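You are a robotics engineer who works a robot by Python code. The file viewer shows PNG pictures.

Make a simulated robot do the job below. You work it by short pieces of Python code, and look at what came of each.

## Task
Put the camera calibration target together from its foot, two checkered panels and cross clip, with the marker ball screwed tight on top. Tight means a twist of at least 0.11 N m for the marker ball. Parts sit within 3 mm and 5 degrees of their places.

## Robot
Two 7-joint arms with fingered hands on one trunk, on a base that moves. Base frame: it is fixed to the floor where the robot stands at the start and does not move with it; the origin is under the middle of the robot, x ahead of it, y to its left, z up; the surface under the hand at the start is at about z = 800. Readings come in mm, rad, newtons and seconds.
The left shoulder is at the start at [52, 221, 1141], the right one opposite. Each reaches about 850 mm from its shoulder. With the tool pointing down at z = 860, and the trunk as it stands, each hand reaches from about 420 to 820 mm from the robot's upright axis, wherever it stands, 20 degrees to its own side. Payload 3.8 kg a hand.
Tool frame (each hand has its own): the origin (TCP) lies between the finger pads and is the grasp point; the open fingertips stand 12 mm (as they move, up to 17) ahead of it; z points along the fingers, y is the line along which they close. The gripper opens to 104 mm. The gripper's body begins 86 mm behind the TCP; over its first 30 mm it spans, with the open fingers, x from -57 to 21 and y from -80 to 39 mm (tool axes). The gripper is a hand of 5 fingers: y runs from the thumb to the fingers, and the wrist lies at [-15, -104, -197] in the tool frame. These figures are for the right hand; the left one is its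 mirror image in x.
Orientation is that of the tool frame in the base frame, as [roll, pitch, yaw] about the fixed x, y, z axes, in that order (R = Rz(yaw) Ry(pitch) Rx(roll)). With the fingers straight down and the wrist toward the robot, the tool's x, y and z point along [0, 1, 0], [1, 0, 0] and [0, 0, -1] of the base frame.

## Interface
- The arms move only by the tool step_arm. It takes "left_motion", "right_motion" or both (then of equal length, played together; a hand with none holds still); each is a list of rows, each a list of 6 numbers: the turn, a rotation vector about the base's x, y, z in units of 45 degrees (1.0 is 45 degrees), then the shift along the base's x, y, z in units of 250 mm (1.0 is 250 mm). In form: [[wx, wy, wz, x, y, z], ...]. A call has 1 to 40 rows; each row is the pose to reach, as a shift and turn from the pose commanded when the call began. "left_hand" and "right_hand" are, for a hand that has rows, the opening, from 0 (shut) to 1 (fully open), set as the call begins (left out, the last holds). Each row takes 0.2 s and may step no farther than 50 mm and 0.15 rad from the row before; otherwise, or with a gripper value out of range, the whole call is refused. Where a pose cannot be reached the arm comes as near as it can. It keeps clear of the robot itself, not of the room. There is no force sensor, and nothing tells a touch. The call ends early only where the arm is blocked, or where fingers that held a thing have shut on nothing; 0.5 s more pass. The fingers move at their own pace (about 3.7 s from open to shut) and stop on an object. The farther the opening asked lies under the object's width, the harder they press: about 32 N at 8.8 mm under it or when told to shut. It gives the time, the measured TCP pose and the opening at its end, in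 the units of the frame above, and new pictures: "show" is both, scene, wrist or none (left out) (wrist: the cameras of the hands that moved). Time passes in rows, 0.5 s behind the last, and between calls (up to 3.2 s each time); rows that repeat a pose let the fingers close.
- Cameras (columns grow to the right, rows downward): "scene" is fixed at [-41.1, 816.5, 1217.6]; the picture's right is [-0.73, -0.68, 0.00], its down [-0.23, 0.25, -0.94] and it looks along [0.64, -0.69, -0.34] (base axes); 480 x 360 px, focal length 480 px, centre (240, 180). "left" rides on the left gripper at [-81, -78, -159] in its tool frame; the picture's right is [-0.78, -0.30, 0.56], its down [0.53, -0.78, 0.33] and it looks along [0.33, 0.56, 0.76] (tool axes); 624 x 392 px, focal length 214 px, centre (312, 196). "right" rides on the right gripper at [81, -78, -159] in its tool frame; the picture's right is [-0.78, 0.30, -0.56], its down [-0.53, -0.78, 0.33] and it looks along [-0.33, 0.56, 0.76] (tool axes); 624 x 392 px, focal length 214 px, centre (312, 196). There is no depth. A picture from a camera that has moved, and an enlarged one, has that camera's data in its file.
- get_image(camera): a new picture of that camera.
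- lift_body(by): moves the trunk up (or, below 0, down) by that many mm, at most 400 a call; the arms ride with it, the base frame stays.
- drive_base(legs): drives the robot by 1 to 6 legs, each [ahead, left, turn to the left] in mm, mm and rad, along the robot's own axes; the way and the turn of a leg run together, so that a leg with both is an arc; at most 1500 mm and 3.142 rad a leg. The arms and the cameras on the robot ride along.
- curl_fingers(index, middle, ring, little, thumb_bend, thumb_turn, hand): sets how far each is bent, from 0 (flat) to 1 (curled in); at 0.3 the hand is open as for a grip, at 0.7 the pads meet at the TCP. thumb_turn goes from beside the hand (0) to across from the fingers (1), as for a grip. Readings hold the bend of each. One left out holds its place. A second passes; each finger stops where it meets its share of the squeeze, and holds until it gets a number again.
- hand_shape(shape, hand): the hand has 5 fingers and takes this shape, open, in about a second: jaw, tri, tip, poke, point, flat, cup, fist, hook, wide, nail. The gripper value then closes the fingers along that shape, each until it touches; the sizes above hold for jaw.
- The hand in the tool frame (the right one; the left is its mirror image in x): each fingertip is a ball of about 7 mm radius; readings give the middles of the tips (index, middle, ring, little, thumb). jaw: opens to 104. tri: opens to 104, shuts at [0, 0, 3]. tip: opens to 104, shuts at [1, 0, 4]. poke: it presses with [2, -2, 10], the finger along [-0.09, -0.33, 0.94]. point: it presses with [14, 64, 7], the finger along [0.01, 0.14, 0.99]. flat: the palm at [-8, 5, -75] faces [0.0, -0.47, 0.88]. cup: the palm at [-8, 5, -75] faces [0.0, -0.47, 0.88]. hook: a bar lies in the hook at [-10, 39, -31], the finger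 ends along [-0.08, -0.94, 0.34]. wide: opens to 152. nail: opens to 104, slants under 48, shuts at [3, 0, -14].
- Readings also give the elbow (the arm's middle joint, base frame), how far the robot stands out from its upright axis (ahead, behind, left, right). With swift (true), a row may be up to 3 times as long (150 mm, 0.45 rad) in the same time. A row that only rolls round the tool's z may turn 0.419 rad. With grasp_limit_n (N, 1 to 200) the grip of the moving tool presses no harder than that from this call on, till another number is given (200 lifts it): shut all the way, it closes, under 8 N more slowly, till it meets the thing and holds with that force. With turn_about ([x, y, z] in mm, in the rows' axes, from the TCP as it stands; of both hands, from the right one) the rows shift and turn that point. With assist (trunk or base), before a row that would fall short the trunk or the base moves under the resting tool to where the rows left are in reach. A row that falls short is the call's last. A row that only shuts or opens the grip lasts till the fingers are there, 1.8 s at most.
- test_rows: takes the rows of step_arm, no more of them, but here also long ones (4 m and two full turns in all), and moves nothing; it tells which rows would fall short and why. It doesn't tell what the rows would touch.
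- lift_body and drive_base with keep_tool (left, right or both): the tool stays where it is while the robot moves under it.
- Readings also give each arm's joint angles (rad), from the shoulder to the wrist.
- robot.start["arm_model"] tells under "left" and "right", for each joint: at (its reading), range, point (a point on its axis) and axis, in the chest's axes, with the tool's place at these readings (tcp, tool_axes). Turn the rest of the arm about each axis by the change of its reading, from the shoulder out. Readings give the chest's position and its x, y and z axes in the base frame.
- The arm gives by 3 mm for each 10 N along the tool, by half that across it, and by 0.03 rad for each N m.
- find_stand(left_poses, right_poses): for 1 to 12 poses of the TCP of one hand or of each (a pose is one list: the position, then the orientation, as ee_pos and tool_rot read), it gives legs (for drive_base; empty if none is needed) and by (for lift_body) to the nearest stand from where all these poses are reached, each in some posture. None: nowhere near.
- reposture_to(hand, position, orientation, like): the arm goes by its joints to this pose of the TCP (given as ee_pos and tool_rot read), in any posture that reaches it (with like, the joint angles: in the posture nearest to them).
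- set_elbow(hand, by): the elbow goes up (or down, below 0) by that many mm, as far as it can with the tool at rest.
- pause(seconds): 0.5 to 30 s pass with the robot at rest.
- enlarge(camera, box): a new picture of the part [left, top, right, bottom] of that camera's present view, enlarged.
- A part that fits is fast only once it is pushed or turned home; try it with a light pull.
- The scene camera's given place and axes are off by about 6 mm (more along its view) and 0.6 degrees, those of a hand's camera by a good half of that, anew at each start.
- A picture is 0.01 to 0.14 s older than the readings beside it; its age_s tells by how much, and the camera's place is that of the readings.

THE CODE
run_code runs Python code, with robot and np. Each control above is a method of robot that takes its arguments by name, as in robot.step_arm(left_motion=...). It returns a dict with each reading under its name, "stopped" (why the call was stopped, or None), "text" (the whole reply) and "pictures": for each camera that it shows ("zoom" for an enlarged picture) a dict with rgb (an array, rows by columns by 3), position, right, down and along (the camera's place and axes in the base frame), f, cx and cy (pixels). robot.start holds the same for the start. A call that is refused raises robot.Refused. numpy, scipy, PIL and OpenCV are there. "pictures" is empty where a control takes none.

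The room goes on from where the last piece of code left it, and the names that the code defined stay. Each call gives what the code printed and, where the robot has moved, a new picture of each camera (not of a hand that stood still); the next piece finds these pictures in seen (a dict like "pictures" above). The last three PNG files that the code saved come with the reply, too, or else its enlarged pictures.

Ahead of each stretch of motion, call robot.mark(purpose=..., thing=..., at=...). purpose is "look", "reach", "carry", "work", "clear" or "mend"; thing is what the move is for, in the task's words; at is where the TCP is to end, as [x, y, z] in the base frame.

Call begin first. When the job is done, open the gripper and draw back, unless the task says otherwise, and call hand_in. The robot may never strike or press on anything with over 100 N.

Request:
begin()

```text
The code runs in /workdir/runs/start0.
time: 0.0
left_ee_pos: [438.0, 423.9, 1001.6]
left_tool_rot: [3.141, -0.001, 1.571]
left_gripper_width: 103.7
left_shape: jaw
left_bend: [0.3, 0.3, 0.3, 0.3, 0.3, 0.97]
left_fingertips: [[-7.0, 57.9, 2.6], [11.3, 59.0, 4.3], [27.6, 60.2, 0.4], [43.1, 57.3, -18.6], [-0.9, -59.2, 1.9]]
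left_joint angles: [0.234, 0.913, 0.515, 2.103, 1.025, -1.719, 0.145]
left_elbow: [92.5, 461.2, 976.4]
right_ee_pos: [613.1, 22.3, 1049.2]
right_tool_rot: [3.141, -0.001, 1.572]
right_gripper_width: 103.6
right_shape: jaw
right_bend: [0.3, 0.3, 0.3, 0.3, 0.3, 0.97]
right_fingertips: [[6.2, 57.8, 2.8], [-11.5, 58.6, 3.1], [-27.7, 58.8, 0.4], [-44.0, 57.6, -19.3], [-0.2, -59.0, 1.9]]
right_joint angles: [1.719, 0.229, -1.258, 1.351, -2.211, 1.557, -2.115]
right_elbow: [344.1, -261.6, 1148.3]
trunk travel left (down, up): [-219.0, 237.0]
robot x, y, heading: [1.3, 3.4, 0.0]
stands out: [689.0, 316.0, 531.0, 333.0]
chest position: [13.2, 0.0, 1146.4]
chest axes: [[0.989, 0.0, -0.1478], [0.0, 1.0, -0.0001], [0.1478, 0.0001, 0.989]]
at 0 s; pictures: scene, right, left
```

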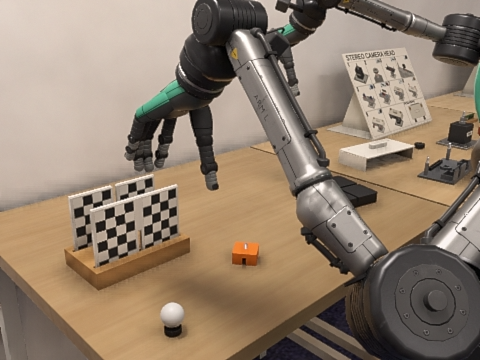

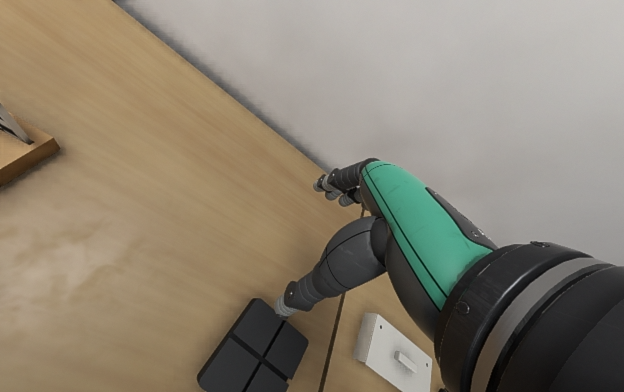

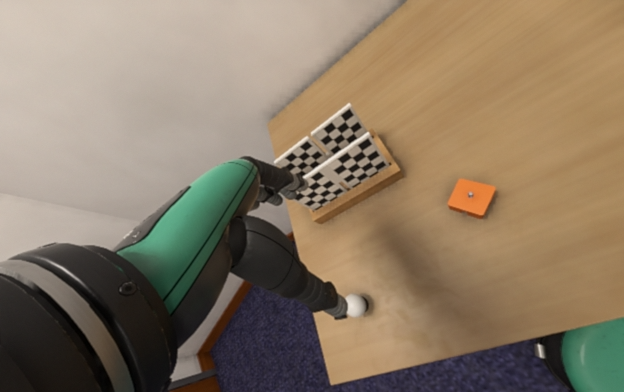

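```python
from PIL import Image
import os
print(robot.start.keys())
print(robot.start['arm_model'])
for k,v in robot.start['pictures'].items():
    print(k,{a:b for a,b in v.items() if a!='rgb'})
z1=robot.enlarge(camera='scene',box=[50,160,210,300])
z2=robot.enlarge(camera='scene',box=[140,220,280,350])
z3=robot.enlarge(camera='scene',box=[300,130,420,220])
print(z1['pictures']['zoom']['rgb'].shape,{a:b for a,b in z1['pictures']['zoom'].items() if a!='rgb'})
```

```text
dict_keys(['stopped', 'text', 'time', 'left_ee_pos', 'left_tool_rot', 'left_gripper_width', 'left_shape', 'left_bend', 'left_fingertips', 'left_joint angles', 'left_elbow', 'right_ee_pos', 'right_tool_rot', 'right_gripper_width', 'right_shape', 'right_bend', 'right_fingertips', 'right_joint angles', 'right_elbow', 'trunk travel left (down, up)', 'robot x, y, heading', 'stands out', 'chest position', 'chest axes', 'pictures', 'arm_model'])
{'left': {'at': [0.23335, 0.91246, 0.5147, 2.10347, 1.02433, -1.71985, 0.14434], 'range': [[-1.15192, 2.96706], [-0.40143, 2.56563], [-2.56563, 2.56563], [0.03491, 2.51327], [-2.86234, 2.86234], [-2.00713, 2.00713], [-3.00197, 3.00197]], 'point': [[39.7, 151.9, 0.2], [39.7, 221.0, 0.2], [52.1, 290.3, -51.9], [103.4, 460.9, -156.4], [179.2, 470.6, -78.6], [308.6, 438.9, 100.3], [347.8, 438.9, 61.7]], 'axis': [[0.0, -1.0, -0.0001], [0.9729, 0.0, 0.2314], [-0.1416, -0.7911, 0.5951], [0.6383, -0.5325, -0.5559], [-0.5799, 0.1423, -0.8021], [-0.1009, -0.9896, -0.1027], [-0.7133, 0.0, 0.7009]], 'slides': [False, False, False, False, False, False, False], 'tcp': [441.0, 423.9, -79.4], 'tool_axes': [[0.0001, 1.0, 0.0001], [0.989, -0.0001, 0.1478], [0.1478, 0.0001, -0.989]]}, 'right': {'at': [1.71967, 0.22811, -1.25803, 1.35036, -2.21046, 1.55648, -2.11586], 'range': [[-1.15192,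 2.96706], [-0.40143, 2.56563], [-2.56563, 2.56563], [0.03491, 2.51327], [-2.86234, 2.86234], [-2.00713, 2.00713], [-3.00197, 3.00197]], 'point': [[39.7, -152.2, 0.2], [39.7, -221.2, 0.2], [124.1, -241.0, 12.9], [325.9, -259.8, 52.4], [391.9, -182.6, 92.1], [475.2, 8.0, 172.4], [514.4, 8.0, 133.8]], 'axis': [[0.0, -1.0, -0.0001], [0.1485, 0.0001, -0.9889], [0.9633, -0.2261, 0.1446], [-0.2101, -0.2998, 0.9306], [0.3736, 0.8549, 0.3598], [-0.5994, 0.5186, -0.6098], [0.7132, 0.0001, -0.701]], 'slides': [False, False, False, False, False, False, False], 'tcp': [607.6, 23.1, -7.3], 'tool_axes': [[0.0, 1.0, 0.0001], [0.989, 0.0, 0.1477], [0.1477, 0.0001, -0.989]]}}
scene {'position': array([ -41.1,  816.5, 1217.6]), 'right': array([-0.73  , -0.6835,  0.    ]), 'down': array([-0.2328,  0.2487, -0.9402]), 'along': array([ 0.6426, -0.6863, -0.3407]), 'f': 479.8, 'cx': 240.0, 'cy': 180.0, 'age_s': 0.025}
right {'position': array([ 534.8,  104.7, 1207.9]), 'right': array([ 0.2964, -0.7762,  0.5564]), 'down': array([-0.777 , -0.5348, -0.3321]), 'along': array([ 0.5554, -0.3339, -0.7616]), 'f': 214.4, 'cx': 312.0, 'cy': 196.0, 'age_s': 0.028}
left {'position': array([ 360. ,  343.7, 1161.2]), 'right': array([-0.2961, -0.7765, -0.5563]), 'down': array([-0.7761,  0.5351, -0.3337]), 'along': array([ 0.5568,  0.3329, -0.761 ]), 'f': 214.4, 'cx': 312.0, 'cy': 196.0, 'age_s': 0.041}
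(360, 480, 3) {'position': array([ -41.1,  816.5, 1217.6]), 'right': array([-0.73  , -0.6835,  0.    ]), 'down': array([-0.2328,  0.2487, -0.9402]), 'along': array([ 0.6426, -0.6863, -0.3407]), 'f': 1233.7, 'cx': 522.9, 'cy': 51.4, 'age_s': 0.025}
at 0 s; pictures: 002_zoom.png, 003_zoom.png, 004_zoom.png
```

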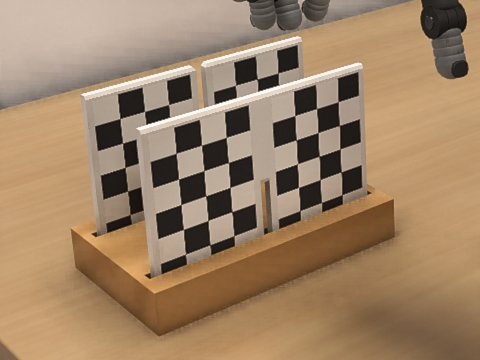

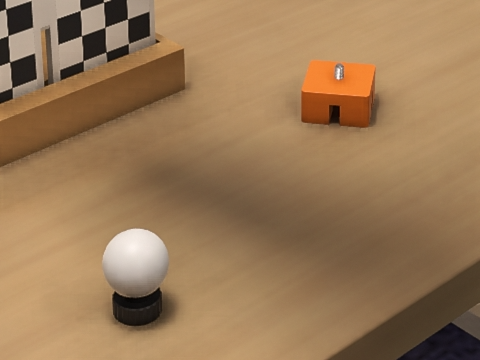

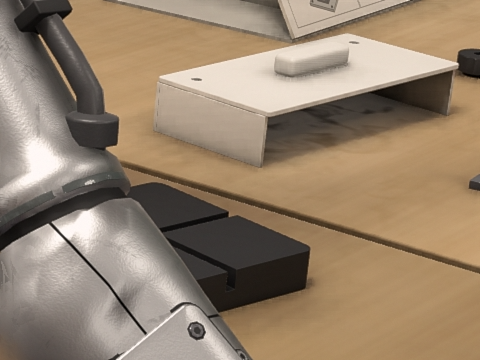

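```python
import cv2
from scipy.spatial.transform import Rotation as Rot
P={}
def zoom(cam,box,name,scale=2):
    z=robot.enlarge(camera=cam,box=list(box))['pictures']['zoom']
    P[name]=z
    im=Image.fromarray(np.asarray(z['rgb']).astype(np.uint8))
    im.resize((im.width*scale,im.height*scale),Image.BICUBIC).save(name+'.png')
    return z
def ray(p,u,v):
    d=np.array(p['along'])+np.array(p['right'])*(u-p['cx'])/p['f']+np.array(p['down'])*(v-p['cy'])/p['f']
    return np.array(p['position'],float),d/np.linalg.norm(d)
def onz(p,u,v,z):
    o,d=ray(p,u,v); return o+d*(z-o[2])/d[2]
def proj(p,X):
    X=np.asarray(X,float)-np.array(p['position'])
    w=X@np.array(p['along'])
    return np.stack([p['cx']+p['f']*(X@np.array(p['right']))/w,p['cy']+p['f']*(X@np.array(p['down']))/w],-1)
def tri(*obs):
    A=np.zeros((3,3));b=np.zeros(3);rs=[]
    for p,u,v in obs:
        o,d=ray(p,u,v);M=np.eye(3)-np.outer(d,d);A+=M;b+=M@o;rs.append((o,M))
    X=np.linalg.solve(A,b)
    return X,[float(np.linalg.norm(M@(X-o))) for o,M in rs]
np.set_printoptions(precision=3,suppress=True,linewidth=150)
z=zoom('left',[260,90,420,235],'L0_rack');print(z['rgb'].shape,z['f'],z['cx'],z['cy'])
z=zoom('right',[180,285,330,392],'R0_foot');print(z['rgb'].shape,z['f'],z['cx'],z['cy'])
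z=zoom('scene',[325,40,445,145],'S0_poster');print(z['rgb'].shape,z['f'],z['cx'],z['cy'])
```

```text
(392, 624, 3) 579.7 236.3 286.6
(392, 624, 3) 785.6 520.8 -326.1
(360, 480, 3) 1645.0 -257.1 480.0
at 0 s; pictures: L0_rack.png, R0_foot.png, S0_poster.png
```

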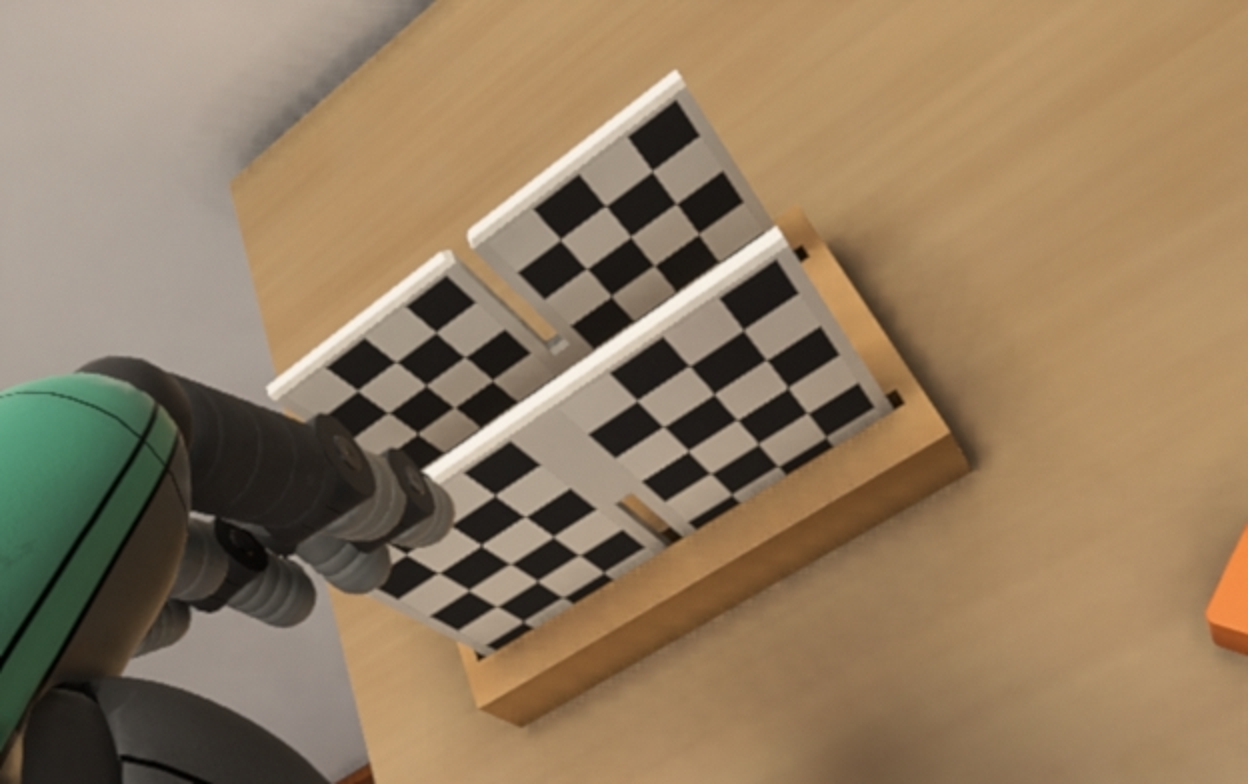

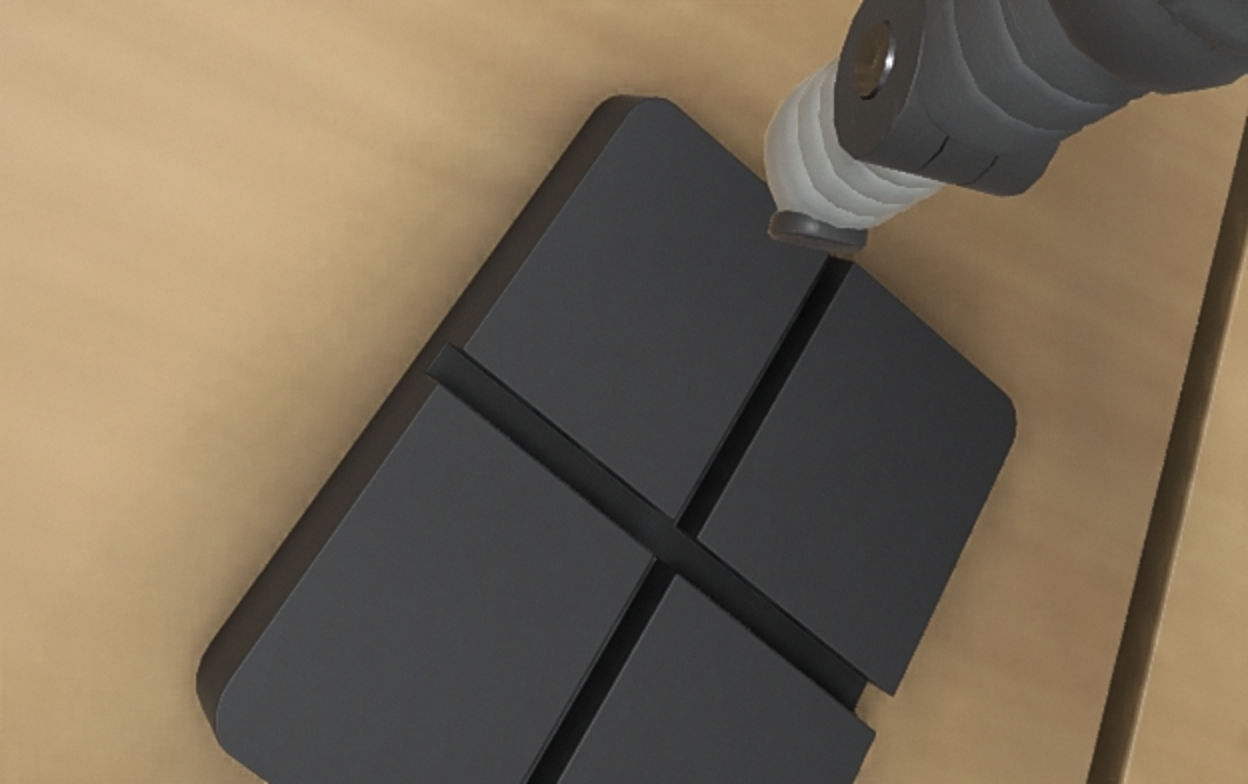

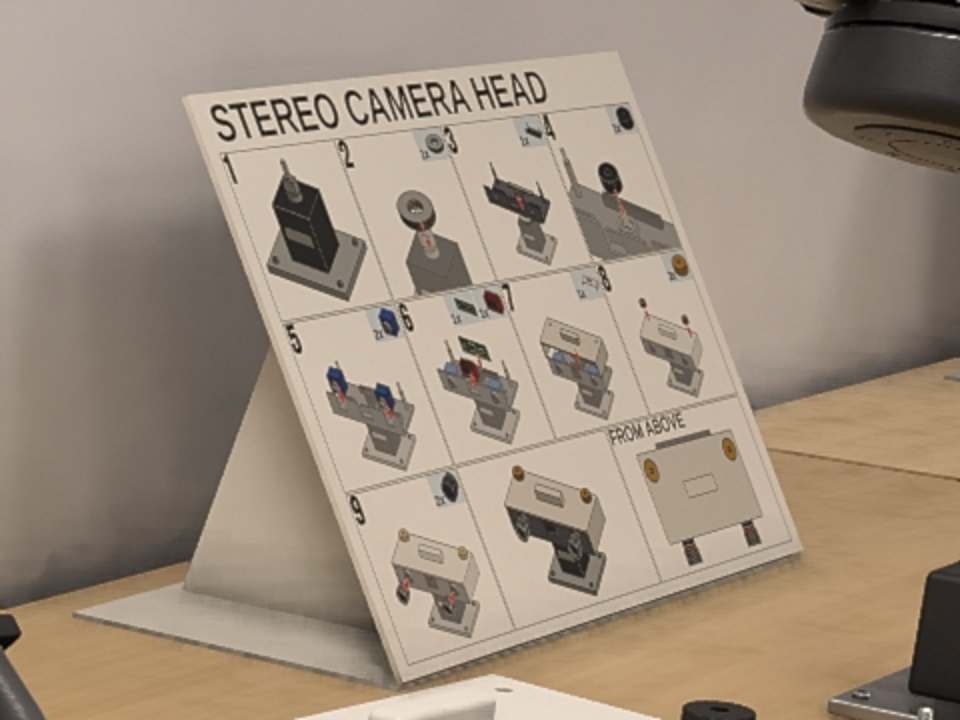

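```python
z=zoom('scene',[60,168,195,290],'S0_rack',3);print(z['rgb'].shape,z['f'],z['cx'],z['cy'])
z=zoom('scene',[220,232,270,272],'S0_clip');print(z['rgb'].shape,z['f'],z['cx'],z['cy'])
z=zoom('scene',[147,297,197,342],'S0_ball');print(z['rgb'].shape,z['f'],z['cx'],z['cy'])
```

```text
(360, 480, 3) 1415.8 572.0 35.4
(360, 480, 3) 4318.1 195.0 -468.0
(360, 480, 3) 3838.3 784.0 -936.0
at 0 s; pictures: S0_rack.png, S0_clip.png, S0_ball.png
```

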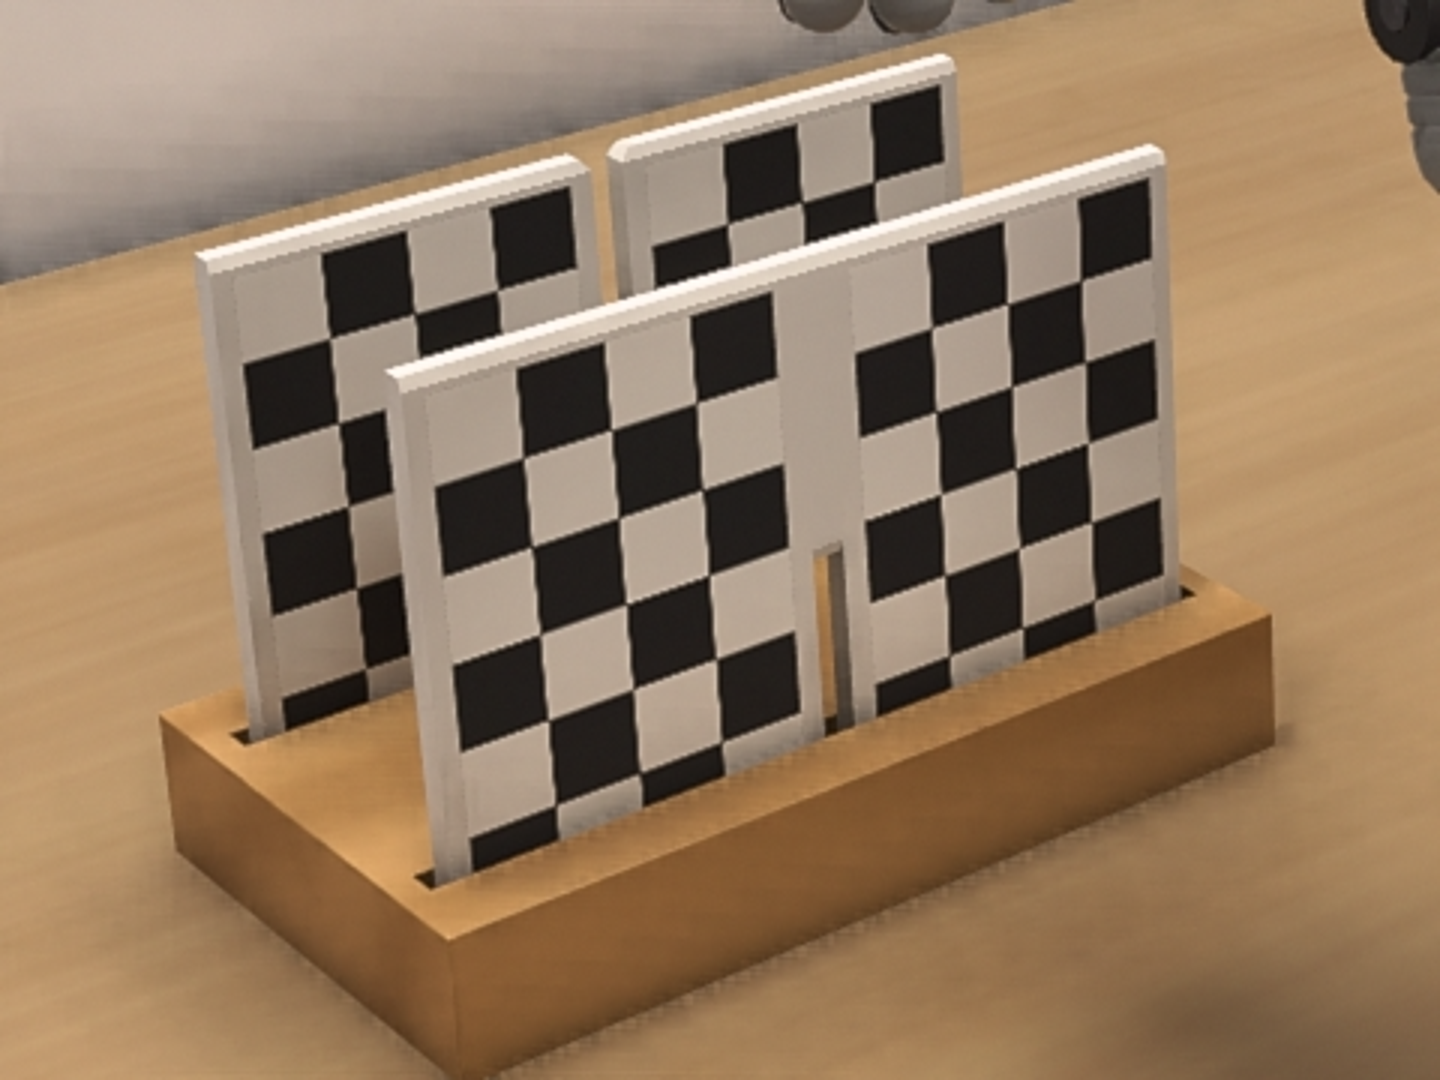

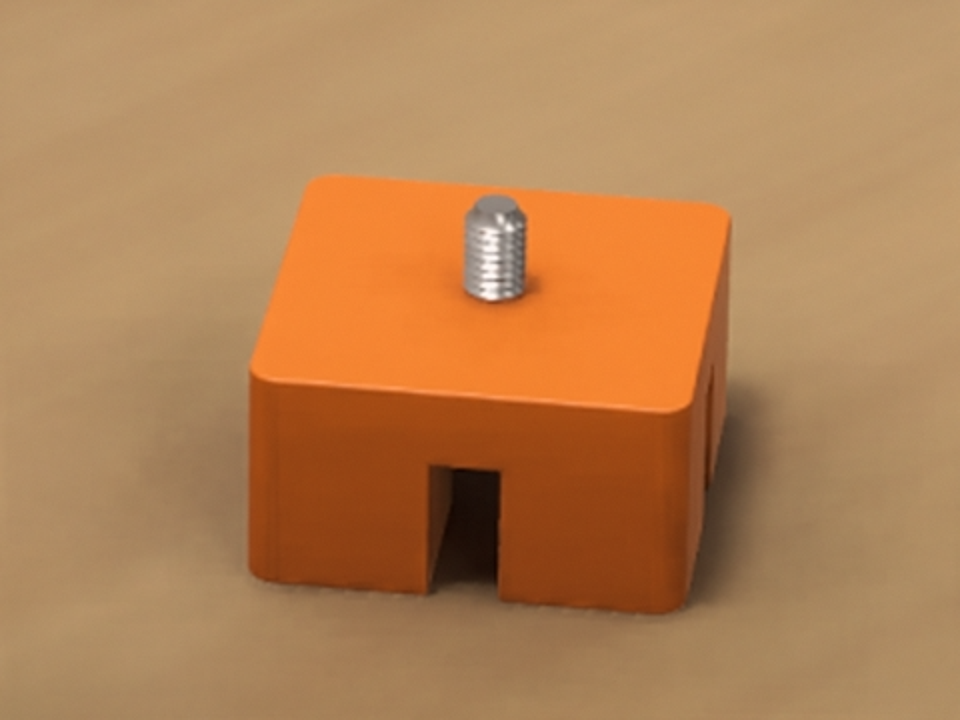

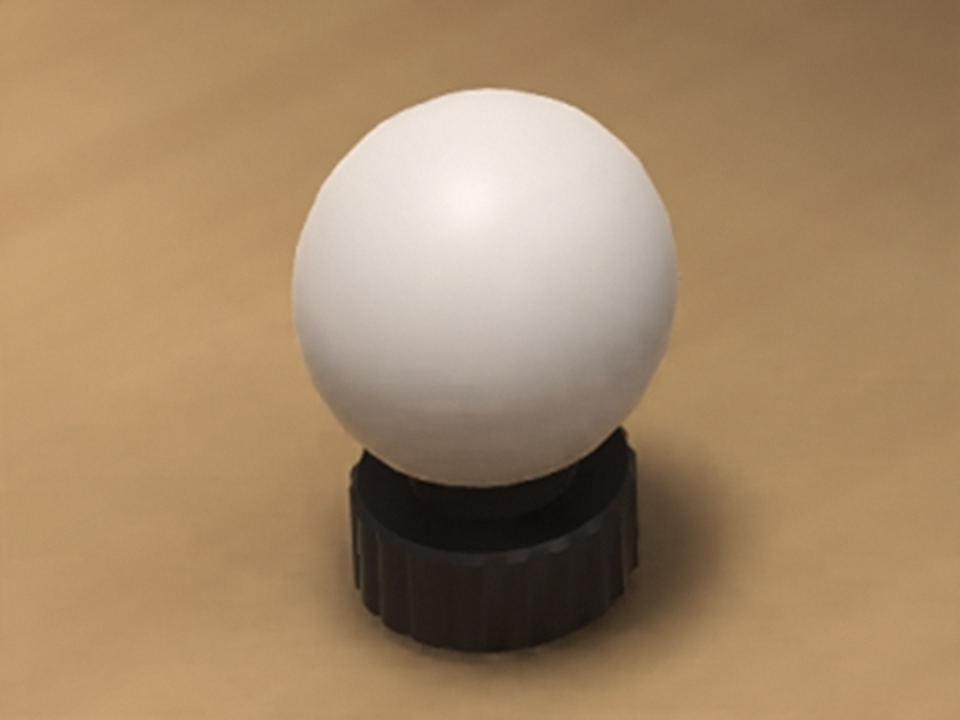

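```python
z=zoom('left',[435,170,505,225],'L0_clip');print(z['rgb'].shape,z['f'],z['cx'],z['cy'])
z=zoom('left',[325,280,390,330],'L0_ball');print(z['rgb'].shape,z['f'],z['cx'],z['cy'])
z=zoom('scene',[325,168,385,212],'S0_foot');print(z['rgb'].shape,z['f'],z['cx'],z['cy'])
```

```text
(392, 624, 3) 1528.3 -814.1 185.3
(392, 624, 3) 1681.2 -44.7 -658.6
(360, 480, 3) 3838.3 -680.0 100.0
at 0 s; pictures: L0_clip.png, L0_ball.png, S0_foot.png
```

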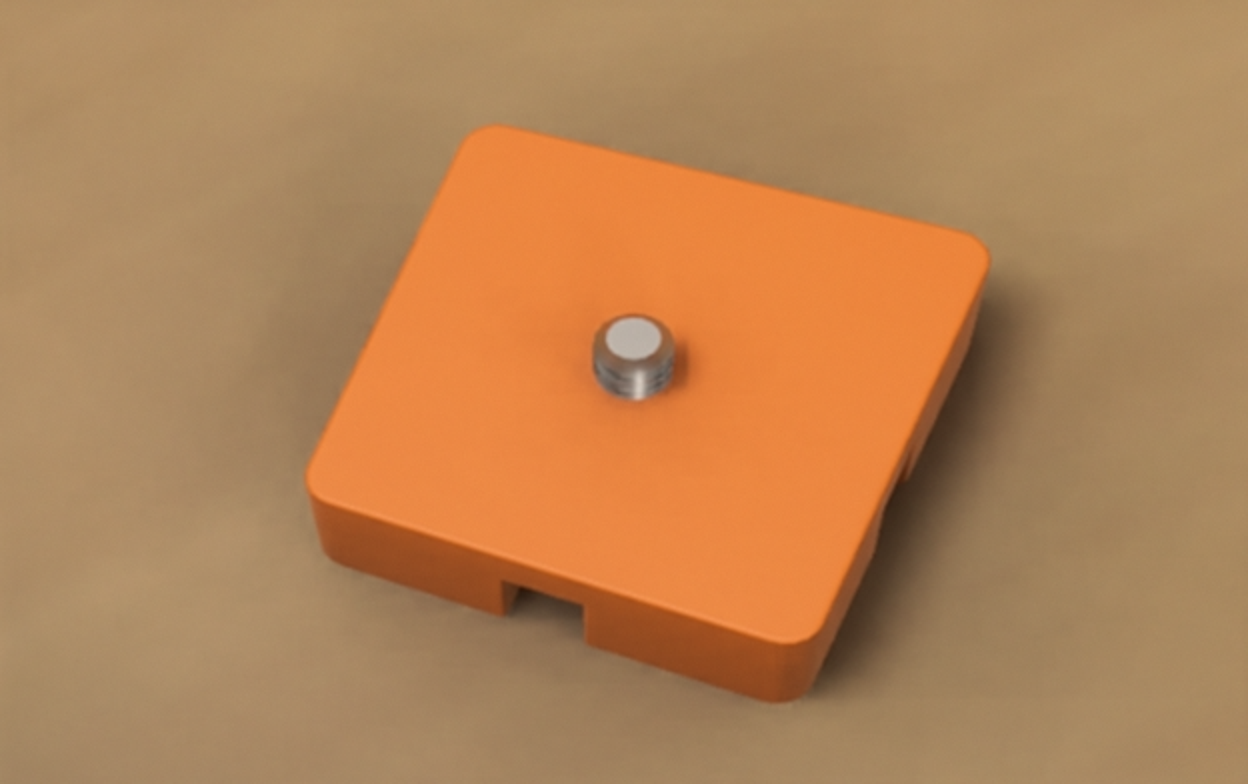

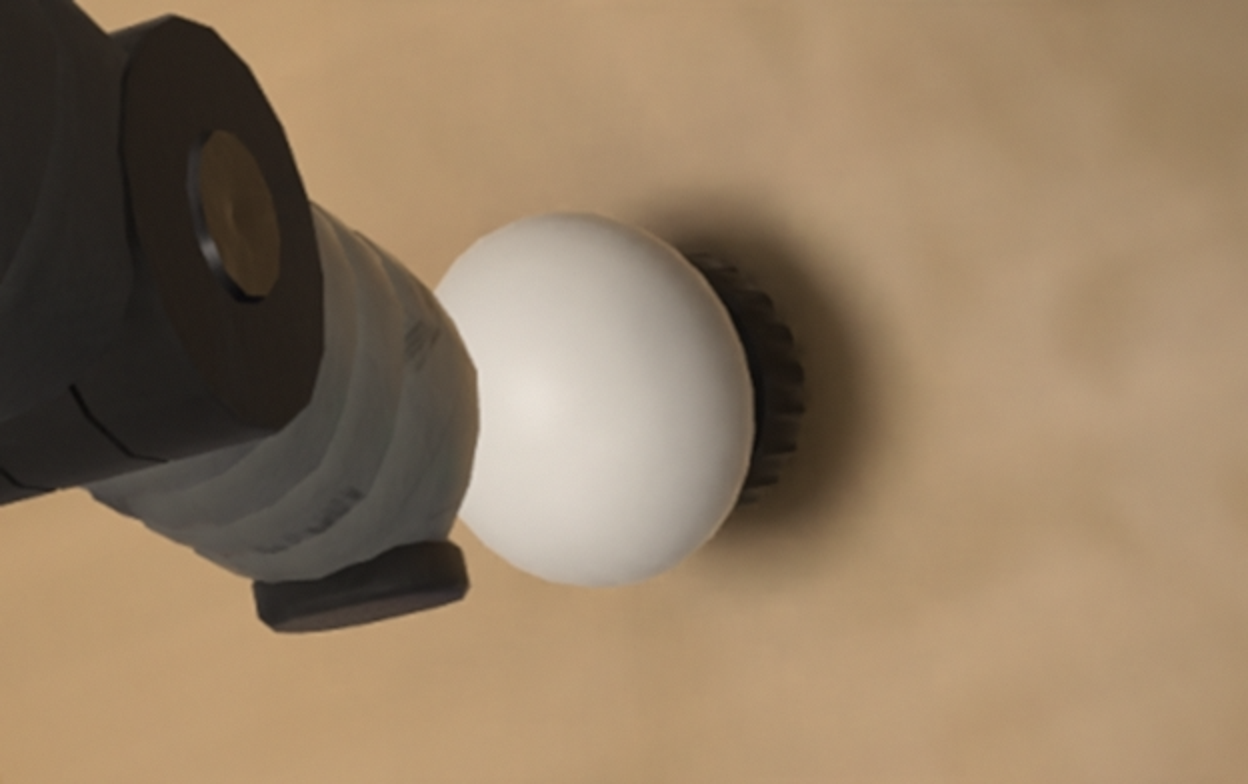

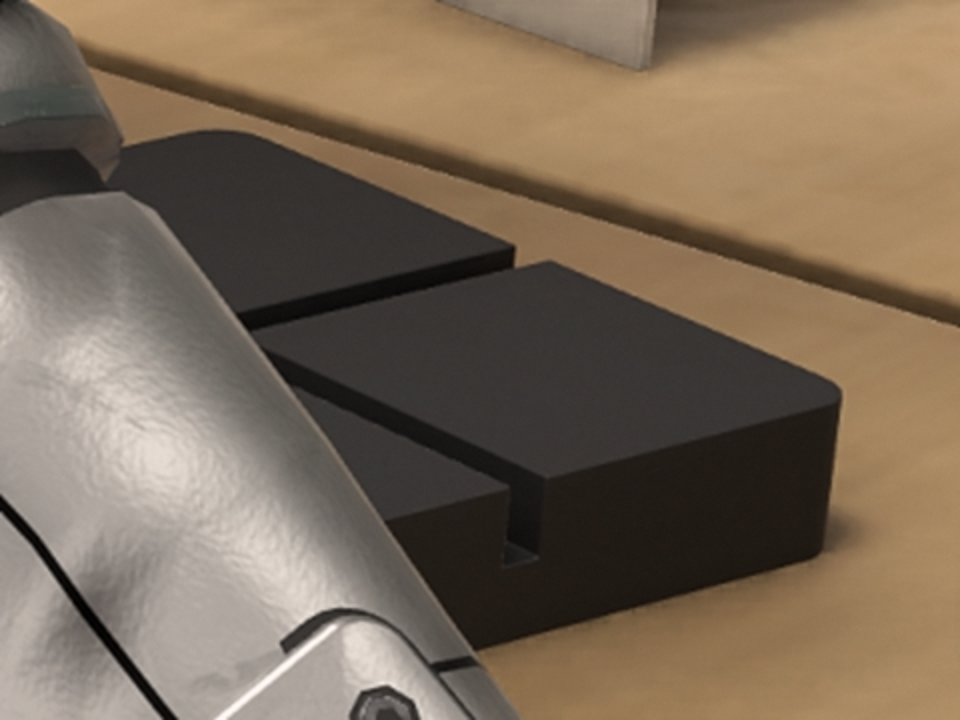

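```python
SC={'S0_rack':3}
def T(*obs):
    return tri(*[(P[n],u/SC.get(n,2),v/SC.get(n,2)) for n,u,v in obs])
def Z(n,u,v,z): return onz(P[n],u/SC.get(n,2),v/SC.get(n,2),z)
print('B top right',T(('S0_rack',1157,146),('L0_rack',778,230)))
print('A top right',T(('S0_rack',947,56),('L0_rack',677,73)))
print('A top left',T(('S0_rack',200,254),('L0_rack',268,391)))
print('A slot l',T(('S0_rack',572,157),('L0_rack',446,254)))
print('A slot r',T(('S0_rack',620,142),('L0_rack',470,234)))
print('rack near left top',T(('S0_rack',450,940),('L0_rack',478,707)))
print('rack near right top',T(('S0_rack',1271,615),('L0_rack',951,432)))
print('rack near right bot',T(('S0_rack',1275,742),('L0_rack',970,469)))
print('B slot top',T(('S0_rack',827,547),('L0_rack',623,498)))
print('B chk',T(('S0_rack',1083,280),('L0_rack',743,328)),T(('S0_rack',1093,522),('L0_rack',812,416)))
print('stud top',T(('S0_clip',495,203),('L0_clip',633,338)))
print('clip slot top l',T(('S0_clip',428,464),('L0_clip',501,580)))
print('clip slot top r',T(('S0_clip',501,470),('L0_clip',584,605)))
print('clip slot bot l',T(('S0_clip',427,595),('L0_clip',504,616)))
print('clip slot bot r',T(('S0_clip',499,601),('L0_clip',586,642)))
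print('ball',T(('S0_ball',485,287),('L0_ball',585,399)))
print('foot slot end a',T(('S0_foot',515,247),('R0_foot',893,696)))
print('foot slot end b',T(('S0_foot',550,261),('R0_foot',875,735)))
print('foot cross',T(('S0_foot',250,330),('R0_foot',676,574)))
```

```text
B top right (array([557.459, 334.794, 934.453]), [1.029537886450732, 1.0295378864508127])
A top right (array([624.447, 332.626, 935.672]), [0.2083605158589441, 0.2083605158588875])
A top left (array([634.044, 488.455, 934.318]), [1.5956161618084959, 1.5956161618088134])
A slot l (array([630.715, 414.786, 933.879]), [1.0616392065023972, 1.0616392065021976])
A slot r (array([629.512, 405.095, 934.759]), [0.8456009849971323, 0.8456009849972151])
rack near left top (array([548.732, 502.098, 836.851]), [0.3553523903334419, 0.35535239033364546])
rack near right top (array([540.083, 325.395, 836.926]), [0.5879742795955974, 0.5879742795956874])
rack near right bot (array([540.728, 325.587, 808.645]), [0.9691352359852291, 0.9691352359850264])
B slot top (array([559.988, 413.155, 875.946]), [0.0722837420234268, 0.07228374202326321])
B chk (array([556.294, 354.942, 913.036]), [0.8565479953096887, 0.8565479953096047]) (array([555.992, 354.999, 862.047]), [0.09217908560584823, 0.09217908560611267])
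stud top (array([455.055, 274.089, 836.234]), [1.4316387447371641, 1.4316387447371952])
clip slot top l (array([445.844, 292.966, 819.362]), [1.181604306768824, 1.1816043067688922])
clip slot top r (array([440.44 , 288.833, 819.086]), [1.2316490580210515, 1.2316490580209505])
clip slot bot l (array([446.209, 292.742, 805.196]), [1.223332769874822, 1.2233327698747938])
clip slot bot r (array([440.687, 288.637, 804.97 ]), [1.1542027171714928, 1.1542027171712728])
ball (array([391.871, 485.59 , 832.439]), [0.0733896728542481, 0.0733896728542954])
foot slot end a (array([ 484.822, -148.017,  824.062]), [1.755475915296279, 1.7554759152963515])
foot slot end b (array([ 477.747, -146.02 ,  824.232]), [1.6370376697955291, 1.6370376697954514])
foot cross (array([493.003, -86.842, 825.747]), [2.546618659525657, 2.54661865952573])
at 0 s; pictures: none, as the robot has not moved
```

```python
import time, pickle
DIM={'scene':(480,360),'left':(624,392),'right':(624,392)}
LAST=dict(robot.start)
def mosaic(cam,box,name,k=4):
    W,H=DIM[cam]; tw,th=W/k,H/k
    base=robot.get_image(camera=cam)['pictures'][cam]
    l,t,r,b=[int(round(x)) for x in box]
    l=max(l,0);t=max(t,0);r=min(r,W);b=min(b,H)
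    f=base['f']*k; cx=(base['cx']-l)*k; cy=(base['cy']-t)*k
    out=np.zeros(((b-t)*k,(r-l)*k,3),np.float32); wt=np.zeros(out.shape[:2],np.float32)
    nx=max(1,int(np.ceil((r-l-2)/(tw-2)-1e-9))); ny=max(1,int(np.ceil((b-t-2)/(th-2)-1e-9)))
    xs=np.linspace(l,r-tw,nx) if nx>1 else [np.clip((l+r-tw)/2,0,W-tw)]
    ys=np.linspace(t,b-th,ny) if ny>1 else [np.clip((t+b-th)/2,0,H-th)]
    for x in xs:
        for y in ys:
            x=int(round(x));y=int(round(y))
            z=robot.enlarge(camera=cam,box=[x,y,x+int(tw),y+int(th)])['pictures']['zoom']
            s=f/z['f']
            if abs(s-1)<4e-4: s=1.0
            M=np.array([[s,0,cx-0.5-s*(z['cx']-0.5)],[0,s,cy-0.5-s*(z['cy']-0.5)]])
            im=np.asarray(z['rgb']).astype(np.float32)
            w=np.ones(im.shape[:2],np.float32); w[:2]=w[-2:]=1e-3; w[:,:2]=w[:,-2:]=1e-3
            out+=cv2.warpAffine(im*w[...,None],M,(out.shape[1],out.shape[0]));wt+=cv2.warpAffine(w,M,(out.shape[1],out.shape[0]))
    out/=np.maximum(wt,1e-9)[...,None]
    p={a:base[a] for a in ('position','right','down','along')}
    p.update(rgb=np.clip(out+0.5,0,255).astype(np.uint8),f=f,cx=cx,cy=cy,cam=cam)
    if cam!='scene': p['ee']=(np.array(LAST[cam+'_ee_pos']),np.array(LAST[cam+'_tool_rot']))
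    P[name]=p; SC[name]=1
    return p
def save(name,fn=None,scale=1,gamma=1):
    a=np.asarray(P[name]['rgb'])
    if gamma!=1: a=(255*(a/255.)**gamma)
    im=Image.fromarray(a.astype(np.uint8))
    if scale!=1: im=im.resize((int(im.width*scale),int(im.height*scale)),Image.BICUBIC)
    im.save((fn or name)+'.png')
t0=time.time()
mosaic('scene',[60,168,195,292],'S0r',6);print(time.time()-t0)
mosaic('left',[268,98,410,228],'L0r',6);print(time.time()-t0)
mosaic('right',[190,290,315,392],'R0f',6);print(time.time()-t0)
mosaic('left',[440,172,502,224],'L0c',6)
mosaic('scene',[222,235,268,272],'S0c',6)
mosaic('scene',[325,168,385,212],'S0f',6)
mosaic('right',[0,90,80,200],'R0r',6)
save('S0r');save('L0r');save('R0r')
print(repr(robot.start['left_ee_pos']),repr(robot.start['left_tool_rot']),P['L0r']['right'].tolist(),P['L0r']['position'].tolist())
```

```text
1.4954521656036377
3.221586227416992
4.386627435684204
[438.0, 423.9, 1001.6] [3.141, -0.001, 1.571] [-0.2961, -0.7765, -0.5563] [360.0, 343.7, 1161.2]
at 0 s; pictures: S0r.png, L0r.png, R0r.png
```

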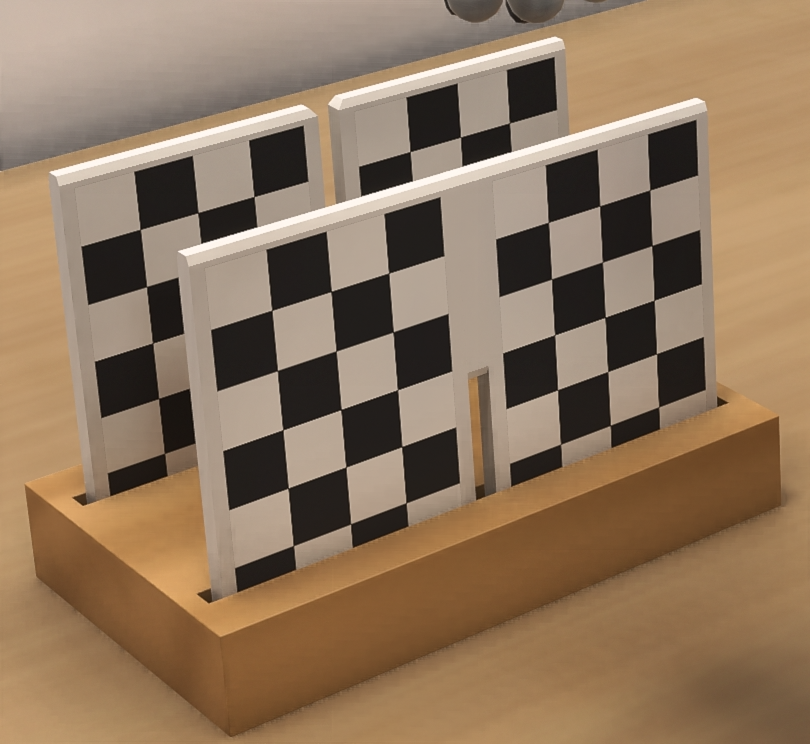

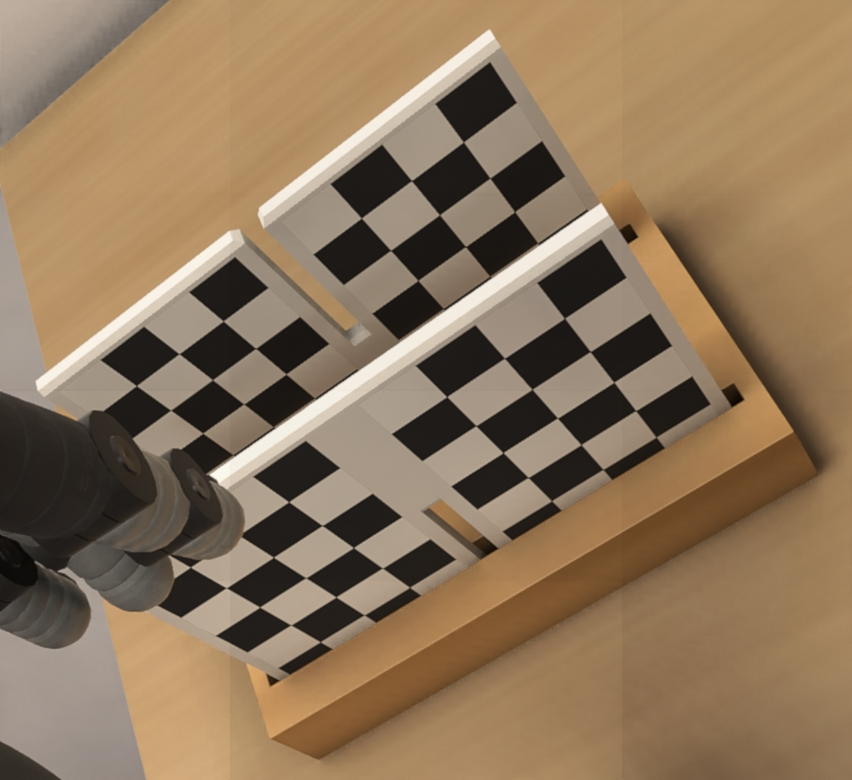

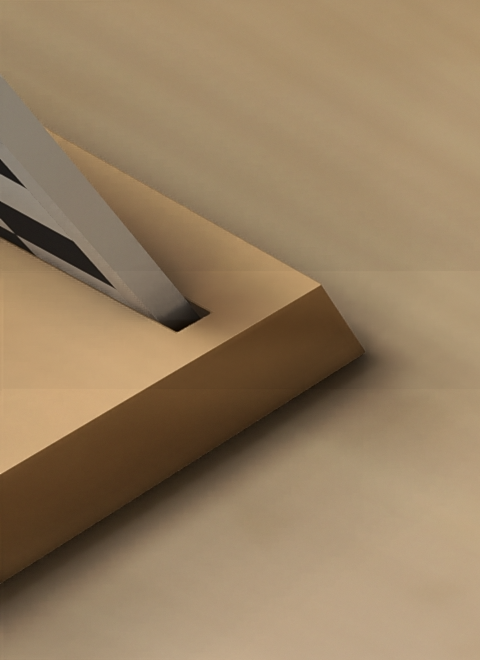

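```python
from scipy.optimize import least_squares
from scipy.ndimage import map_coordinates, gaussian_filter
from PIL import ImageDraw
def gray(n): 
    p=P[n]
    if 'g' not in p: p['g']=cv2.cvtColor(np.asarray(p['rgb']).astype(np.uint8),cv2.COLOR_RGB2GRAY).astype(np.float32)
    return p['g']
def subpix(n,uv,w=7):
    c=np.array(uv,np.float32).reshape(-1,1,2)-0.5
    c=cv2.cornerSubPix(gaussian_filter(gray(n),0.8),c.copy(),(w,w),(-1,-1),(3,60,0.001))
    return c.reshape(-1,2).astype(float)+0.5
G=dict(g=9.0,a=16.4,b=17.0,h0=4.0,t=6.0)
def cpt(s,i,j,face=-1,G=G): return np.array([s*(G['g']+i*G['a']),face*G['t']/2,-(G['h0']+j*G['b'])])
def mkT(p,rv):
    M=np.eye(4);M[:3,:3]=Rot.from_rotvec(rv).as_matrix();M[:3,3]=p;return M
def ap(M,X): return np.asarray(X,float)@M[:3,:3].T+M[:3,3]
def saddle(n,uv,du,dv):
    g=gray(n);vals=[]
    for a,b in ((1,1),(-1,-1),(1,-1),(-1,1)):
        pts=np.array([uv+a*du*x+b*dv*y for x,y in((.15,.15),(.25,.12),(.12,.25),(.25,.25))])-0.5
        vals.append(map_coordinates(g,[pts[:,1],pts[:,0]],order=1,mode='nearest'))
    A=np.r_[vals[0],vals[1]];B=np.r_[vals[2],vals[3]]
    c=abs(A.mean()-B.mean()); return c,max(np.ptp(A),np.ptp(B))/max(c,1)
def detectH(n,seeds,face=-1,w=6,tol=1.0):
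    src=np.array([cpt(*k)[[0,2]] for k in seeds]);dst=subpix(n,list(seeds.values()),w)
    Hm,_=cv2.findHomography(src,dst)
    f=lambda q:cv2.perspectiveTransform(np.array(q,float).reshape(-1,1,2),Hm).reshape(-1,2)
    out={}
    Hh,Ww=gray(n).shape
    for s in(-1,1):
        for i in(1,2,3):
            for j in range(1,7):
                q=cpt(s,i,j)[[0,2]];uv=f(q)[0]
                if not(10<uv[0]<Ww-10 and 10<uv[1]<Hh-10): continue
                r=subpix(n,uv,w)[0]
                c,e=saddle(n,r,f(q+[16,0])[0]-uv,f(q+[0,17])[0]-uv)
                if np.linalg.norm(r-uv)<6 and c>30 and e<0.35: out[(s,i,j,face)]=r
    return out
OBS=[]
d1=detectH('S0r',{(-1,3,1):(272,310),(1,3,1):(651,190),(1,3,4):(657,353),(-1,3,4):(289,488)})
d2=detectH('S0r',{(-1,3,1):(141,230),(1,3,1):(511,123),(-1,3,3):(153,344),(-1,1,1):(255,196),(-1,3,2):(147,287),(1,1,1):(411,153)})
d3=detectH('L0r',{(-1,2,1):(289,502),(1,3,1):(564,318),(1,3,4):(636,411),(-1,3,4):(291,625)})
d4=detectH('L0r',{(-1,3,1):(137,386),(1,3,1):(464,142),(1,3,3):(515,212),(-1,2,3):(246,402)})
print(len(d1),len(d2),len(d3),len(d4))
def camT(p):
    M=np.eye(4);R=np.array([p['right'],p['down'],p['along']]).T;U,_,V=np.linalg.svd(R);M[:3,:3]=U@V;M[:3,3]=p['position'];return M
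CAL={c:np.zeros(6) for c in DIM}
def pj(n,X,cal=None,extra=None):
    p=P[n] if isinstance(n,str) else n
    c=(cal or CAL)[p['cam']]
    M=camT(p)@mkT(c[:3],c[3:])
    if extra is None: extra=p.get('dx')
    if extra is not None: M=M@mkT(extra[:3],extra[3:])
    Y=(np.asarray(X,float)-M[:3,3])@M[:3,:3]
    return np.stack([p['cx']+p['f']*Y[...,0]/Y[...,2],p['cy']+p['f']*Y[...,1]/Y[...,2]],-1)
for n,d,p0 in(('S0r',d1,[562,413,934]),('L0r',d3,[562,413,934]),('L0r',d4,[629,410,934])):
    def res(x):
        g=dict(G,g=x[6],a=x[7]);M=mkT(x[:3],x[3:6])
        return np.concatenate([pj(n,ap(M,cpt(*k,G=g)))-v for k,v in d.items()])
    r=least_squares(res,np.r_[p0,0,0,-1.63,9,16.4]);M=mkT(r.x[:3],r.x[3:6])
    print(n,r.x[:3],Rot.from_matrix(M[:3,:3]).as_euler('xyz',degrees=True),r.x[6:],np.sqrt(np.mean(r.fun**2)))
```

```text
30 10 9 18
S0r [565.708 409.983 931.478] [  0.823   0.315 -92.698] [ 8.014 16.994] 0.10405016511342871
L0r [690.082 436.739 770.554] [-90.146   7.557 -87.227] [ 9.249 21.508] 1.428347191599671
L0r [637.072 411.895 926.999] [  0.012  -0.071 -92.282] [ 7.977 16.988] 0.03254440160647395
at 0 s; pictures: none, as the robot has not moved
```

```python
G.update(g=8.0,a=17.0,b=17.0)
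def detectM(n,M,w=6,rad=6,faces=(-1,1),emax=0.35,cmin=20):
    out={};Hh,Ww=gray(n).shape
    cp=ap(np.linalg.inv(M),P[n]['position'])
    face=1 if cp[1]>0 else -1
    for s in(-1,1):
        for i in(1,2,3):
            for j in range(1,NROW):
                q=cpt(s,i,j,face);uv=pj(n,ap(M,q))
                if not(12<uv[0]<Ww-12 and 12<uv[1]<Hh-12): continue
                du=pj(n,ap(M,q+[17,0,0]))-uv;dv=pj(n,ap(M,q+[0,0,17]))-uv
                hmin=abs(du[0]*dv[1]-du[1]*dv[0])/max(np.linalg.norm(du),np.linalg.norm(dv))
                r=subpix(n,uv,int(max(3,min(rad+2,0.6*hmin))))[0]
                if not(10<r[0]<Ww-10 and 10<r[1]<Hh-10): continue
                r=subpix(n,r,int(max(3,min(w,0.5*hmin))))[0]
                c,e=saddle(n,r,du,dv)
                if np.linalg.norm(r-uv)<rad*1.5 and c>cmin and e<emax and np.linalg.norm(r-uv)>1e-3: out[(s,i,j,face)]=r
    return out
NROW=7
def pnp(obs,M0):
    def res(x):
        M=M0@mkT(x[:3],x[3:6])
        return np.concatenate([(pj(n,ap(M,[cpt(*k) for k in d]))-np.array(list(d.values()))).ravel() for n,d in obs if d])
    r=least_squares(res,np.zeros(6),loss='soft_l1',f_scale=0.3,x_scale=[1,1,1,.01,.01,.01])
    return M0@mkT(r.x[:3],r.x[3:6]),float(np.sqrt(np.mean(r.fun**2)))
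def pr(M): return f"{M[:3,3].round(2)} {Rot.from_matrix(M[:3,:3]).as_euler('xyz',degrees=True).round(2)}"
MA,e=pnp([('L0r',d4)],mkT([629,410,934],[0,0,-1.6]));print('A L',pr(MA),e)
d3=detectH('L0r',{(1,1,1):(447,398),(1,3,1):(564,318),(1,3,4):(636,411),(1,1,4):(530,478),(1,2,2):(535,388)})
MB,e=pnp([('L0r',d3)],mkT([562,413,934],[0,0,-1.6]));d3=detectM('L0r',MB);MB,e=pnp([('L0r',d3)],MB);print('B L',len(d3),pr(MB),e)
MAs,e=pnp([('S0r',d2)],MA);print('A S',pr(MAs),e)
MBs,e=pnp([('S0r',d1)],MB);print('B S',pr(MBs),e)
def cray(n,u,v):
    p=P[n];c=CAL[p['cam']];M=camT(p)@mkT(c[:3],c[3:])
    if p.get('dx') is not None: M=M@mkT(p['dx'][:3],p['dx'][3:])
    d=M[:3,:3]@np.array([(u-p['cx'])/p['f'],(v-p['cy'])/p['f'],1]);return M[:3,3],d/np.linalg.norm(d)
def onplane(n,u,v,M,ax,val):
    o,d=cray(n,u,v);Mi=np.linalg.inv(M);o=ap(Mi,o);d=Mi[:3,:3]@d
    return o+d*(val-o[ax])/d[ax]
def rectify(n,M,ax,val,r0,r1,s,fn,gamma=1):
    a0,a1=[i for i in range(3) if i!=ax]
    xs=np.arange(r0[0],r0[1],1/s)+.5/s;ys=np.arange(r1[1],r1[0],-1/s)-.5/s
    X=np.zeros((len(ys),len(xs),3));X[...,a0]=xs[None];X[...,a1]=ys[:,None];X[...,ax]=val
    uv=(pj(n,ap(M,X))-0.5).astype(np.float32)
    im=cv2.remap(np.asarray(P[n]['rgb']).astype(np.uint8),uv[...,0],uv[...,1],cv2.INTER_CUBIC)
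    if gamma!=1: im=(255*(im/255.)**gamma).astype(np.uint8)
    if fn: Image.fromarray(im).save(fn+'.png')
    return im
rectify('S0r',MBs,1,-3,(-100,100),(-140,10),6,'a');rectify('L0r',MA,1,-3,(-100,100),(-140,10),6,'b');save('R0f',scale=1.5,gamma=0.6)
```

```text
A L [637.38 411.97 926.73] [ -0.04  -0.09 -92.3 ] 0.03555699476301326
B L 28 [567.44 414.76 926.69] [ -0.    -0.08 -92.28] 0.04570257682281706
A S [635.57 406.72 932.52] [  0.82   0.31 -92.7 ] 0.060496249569046846
B S [565.7  409.99 931.48] [  0.82   0.31 -92.7 ] 0.10476787112680462
at 0 s; pictures: a.png, b.png, R0f.png
```

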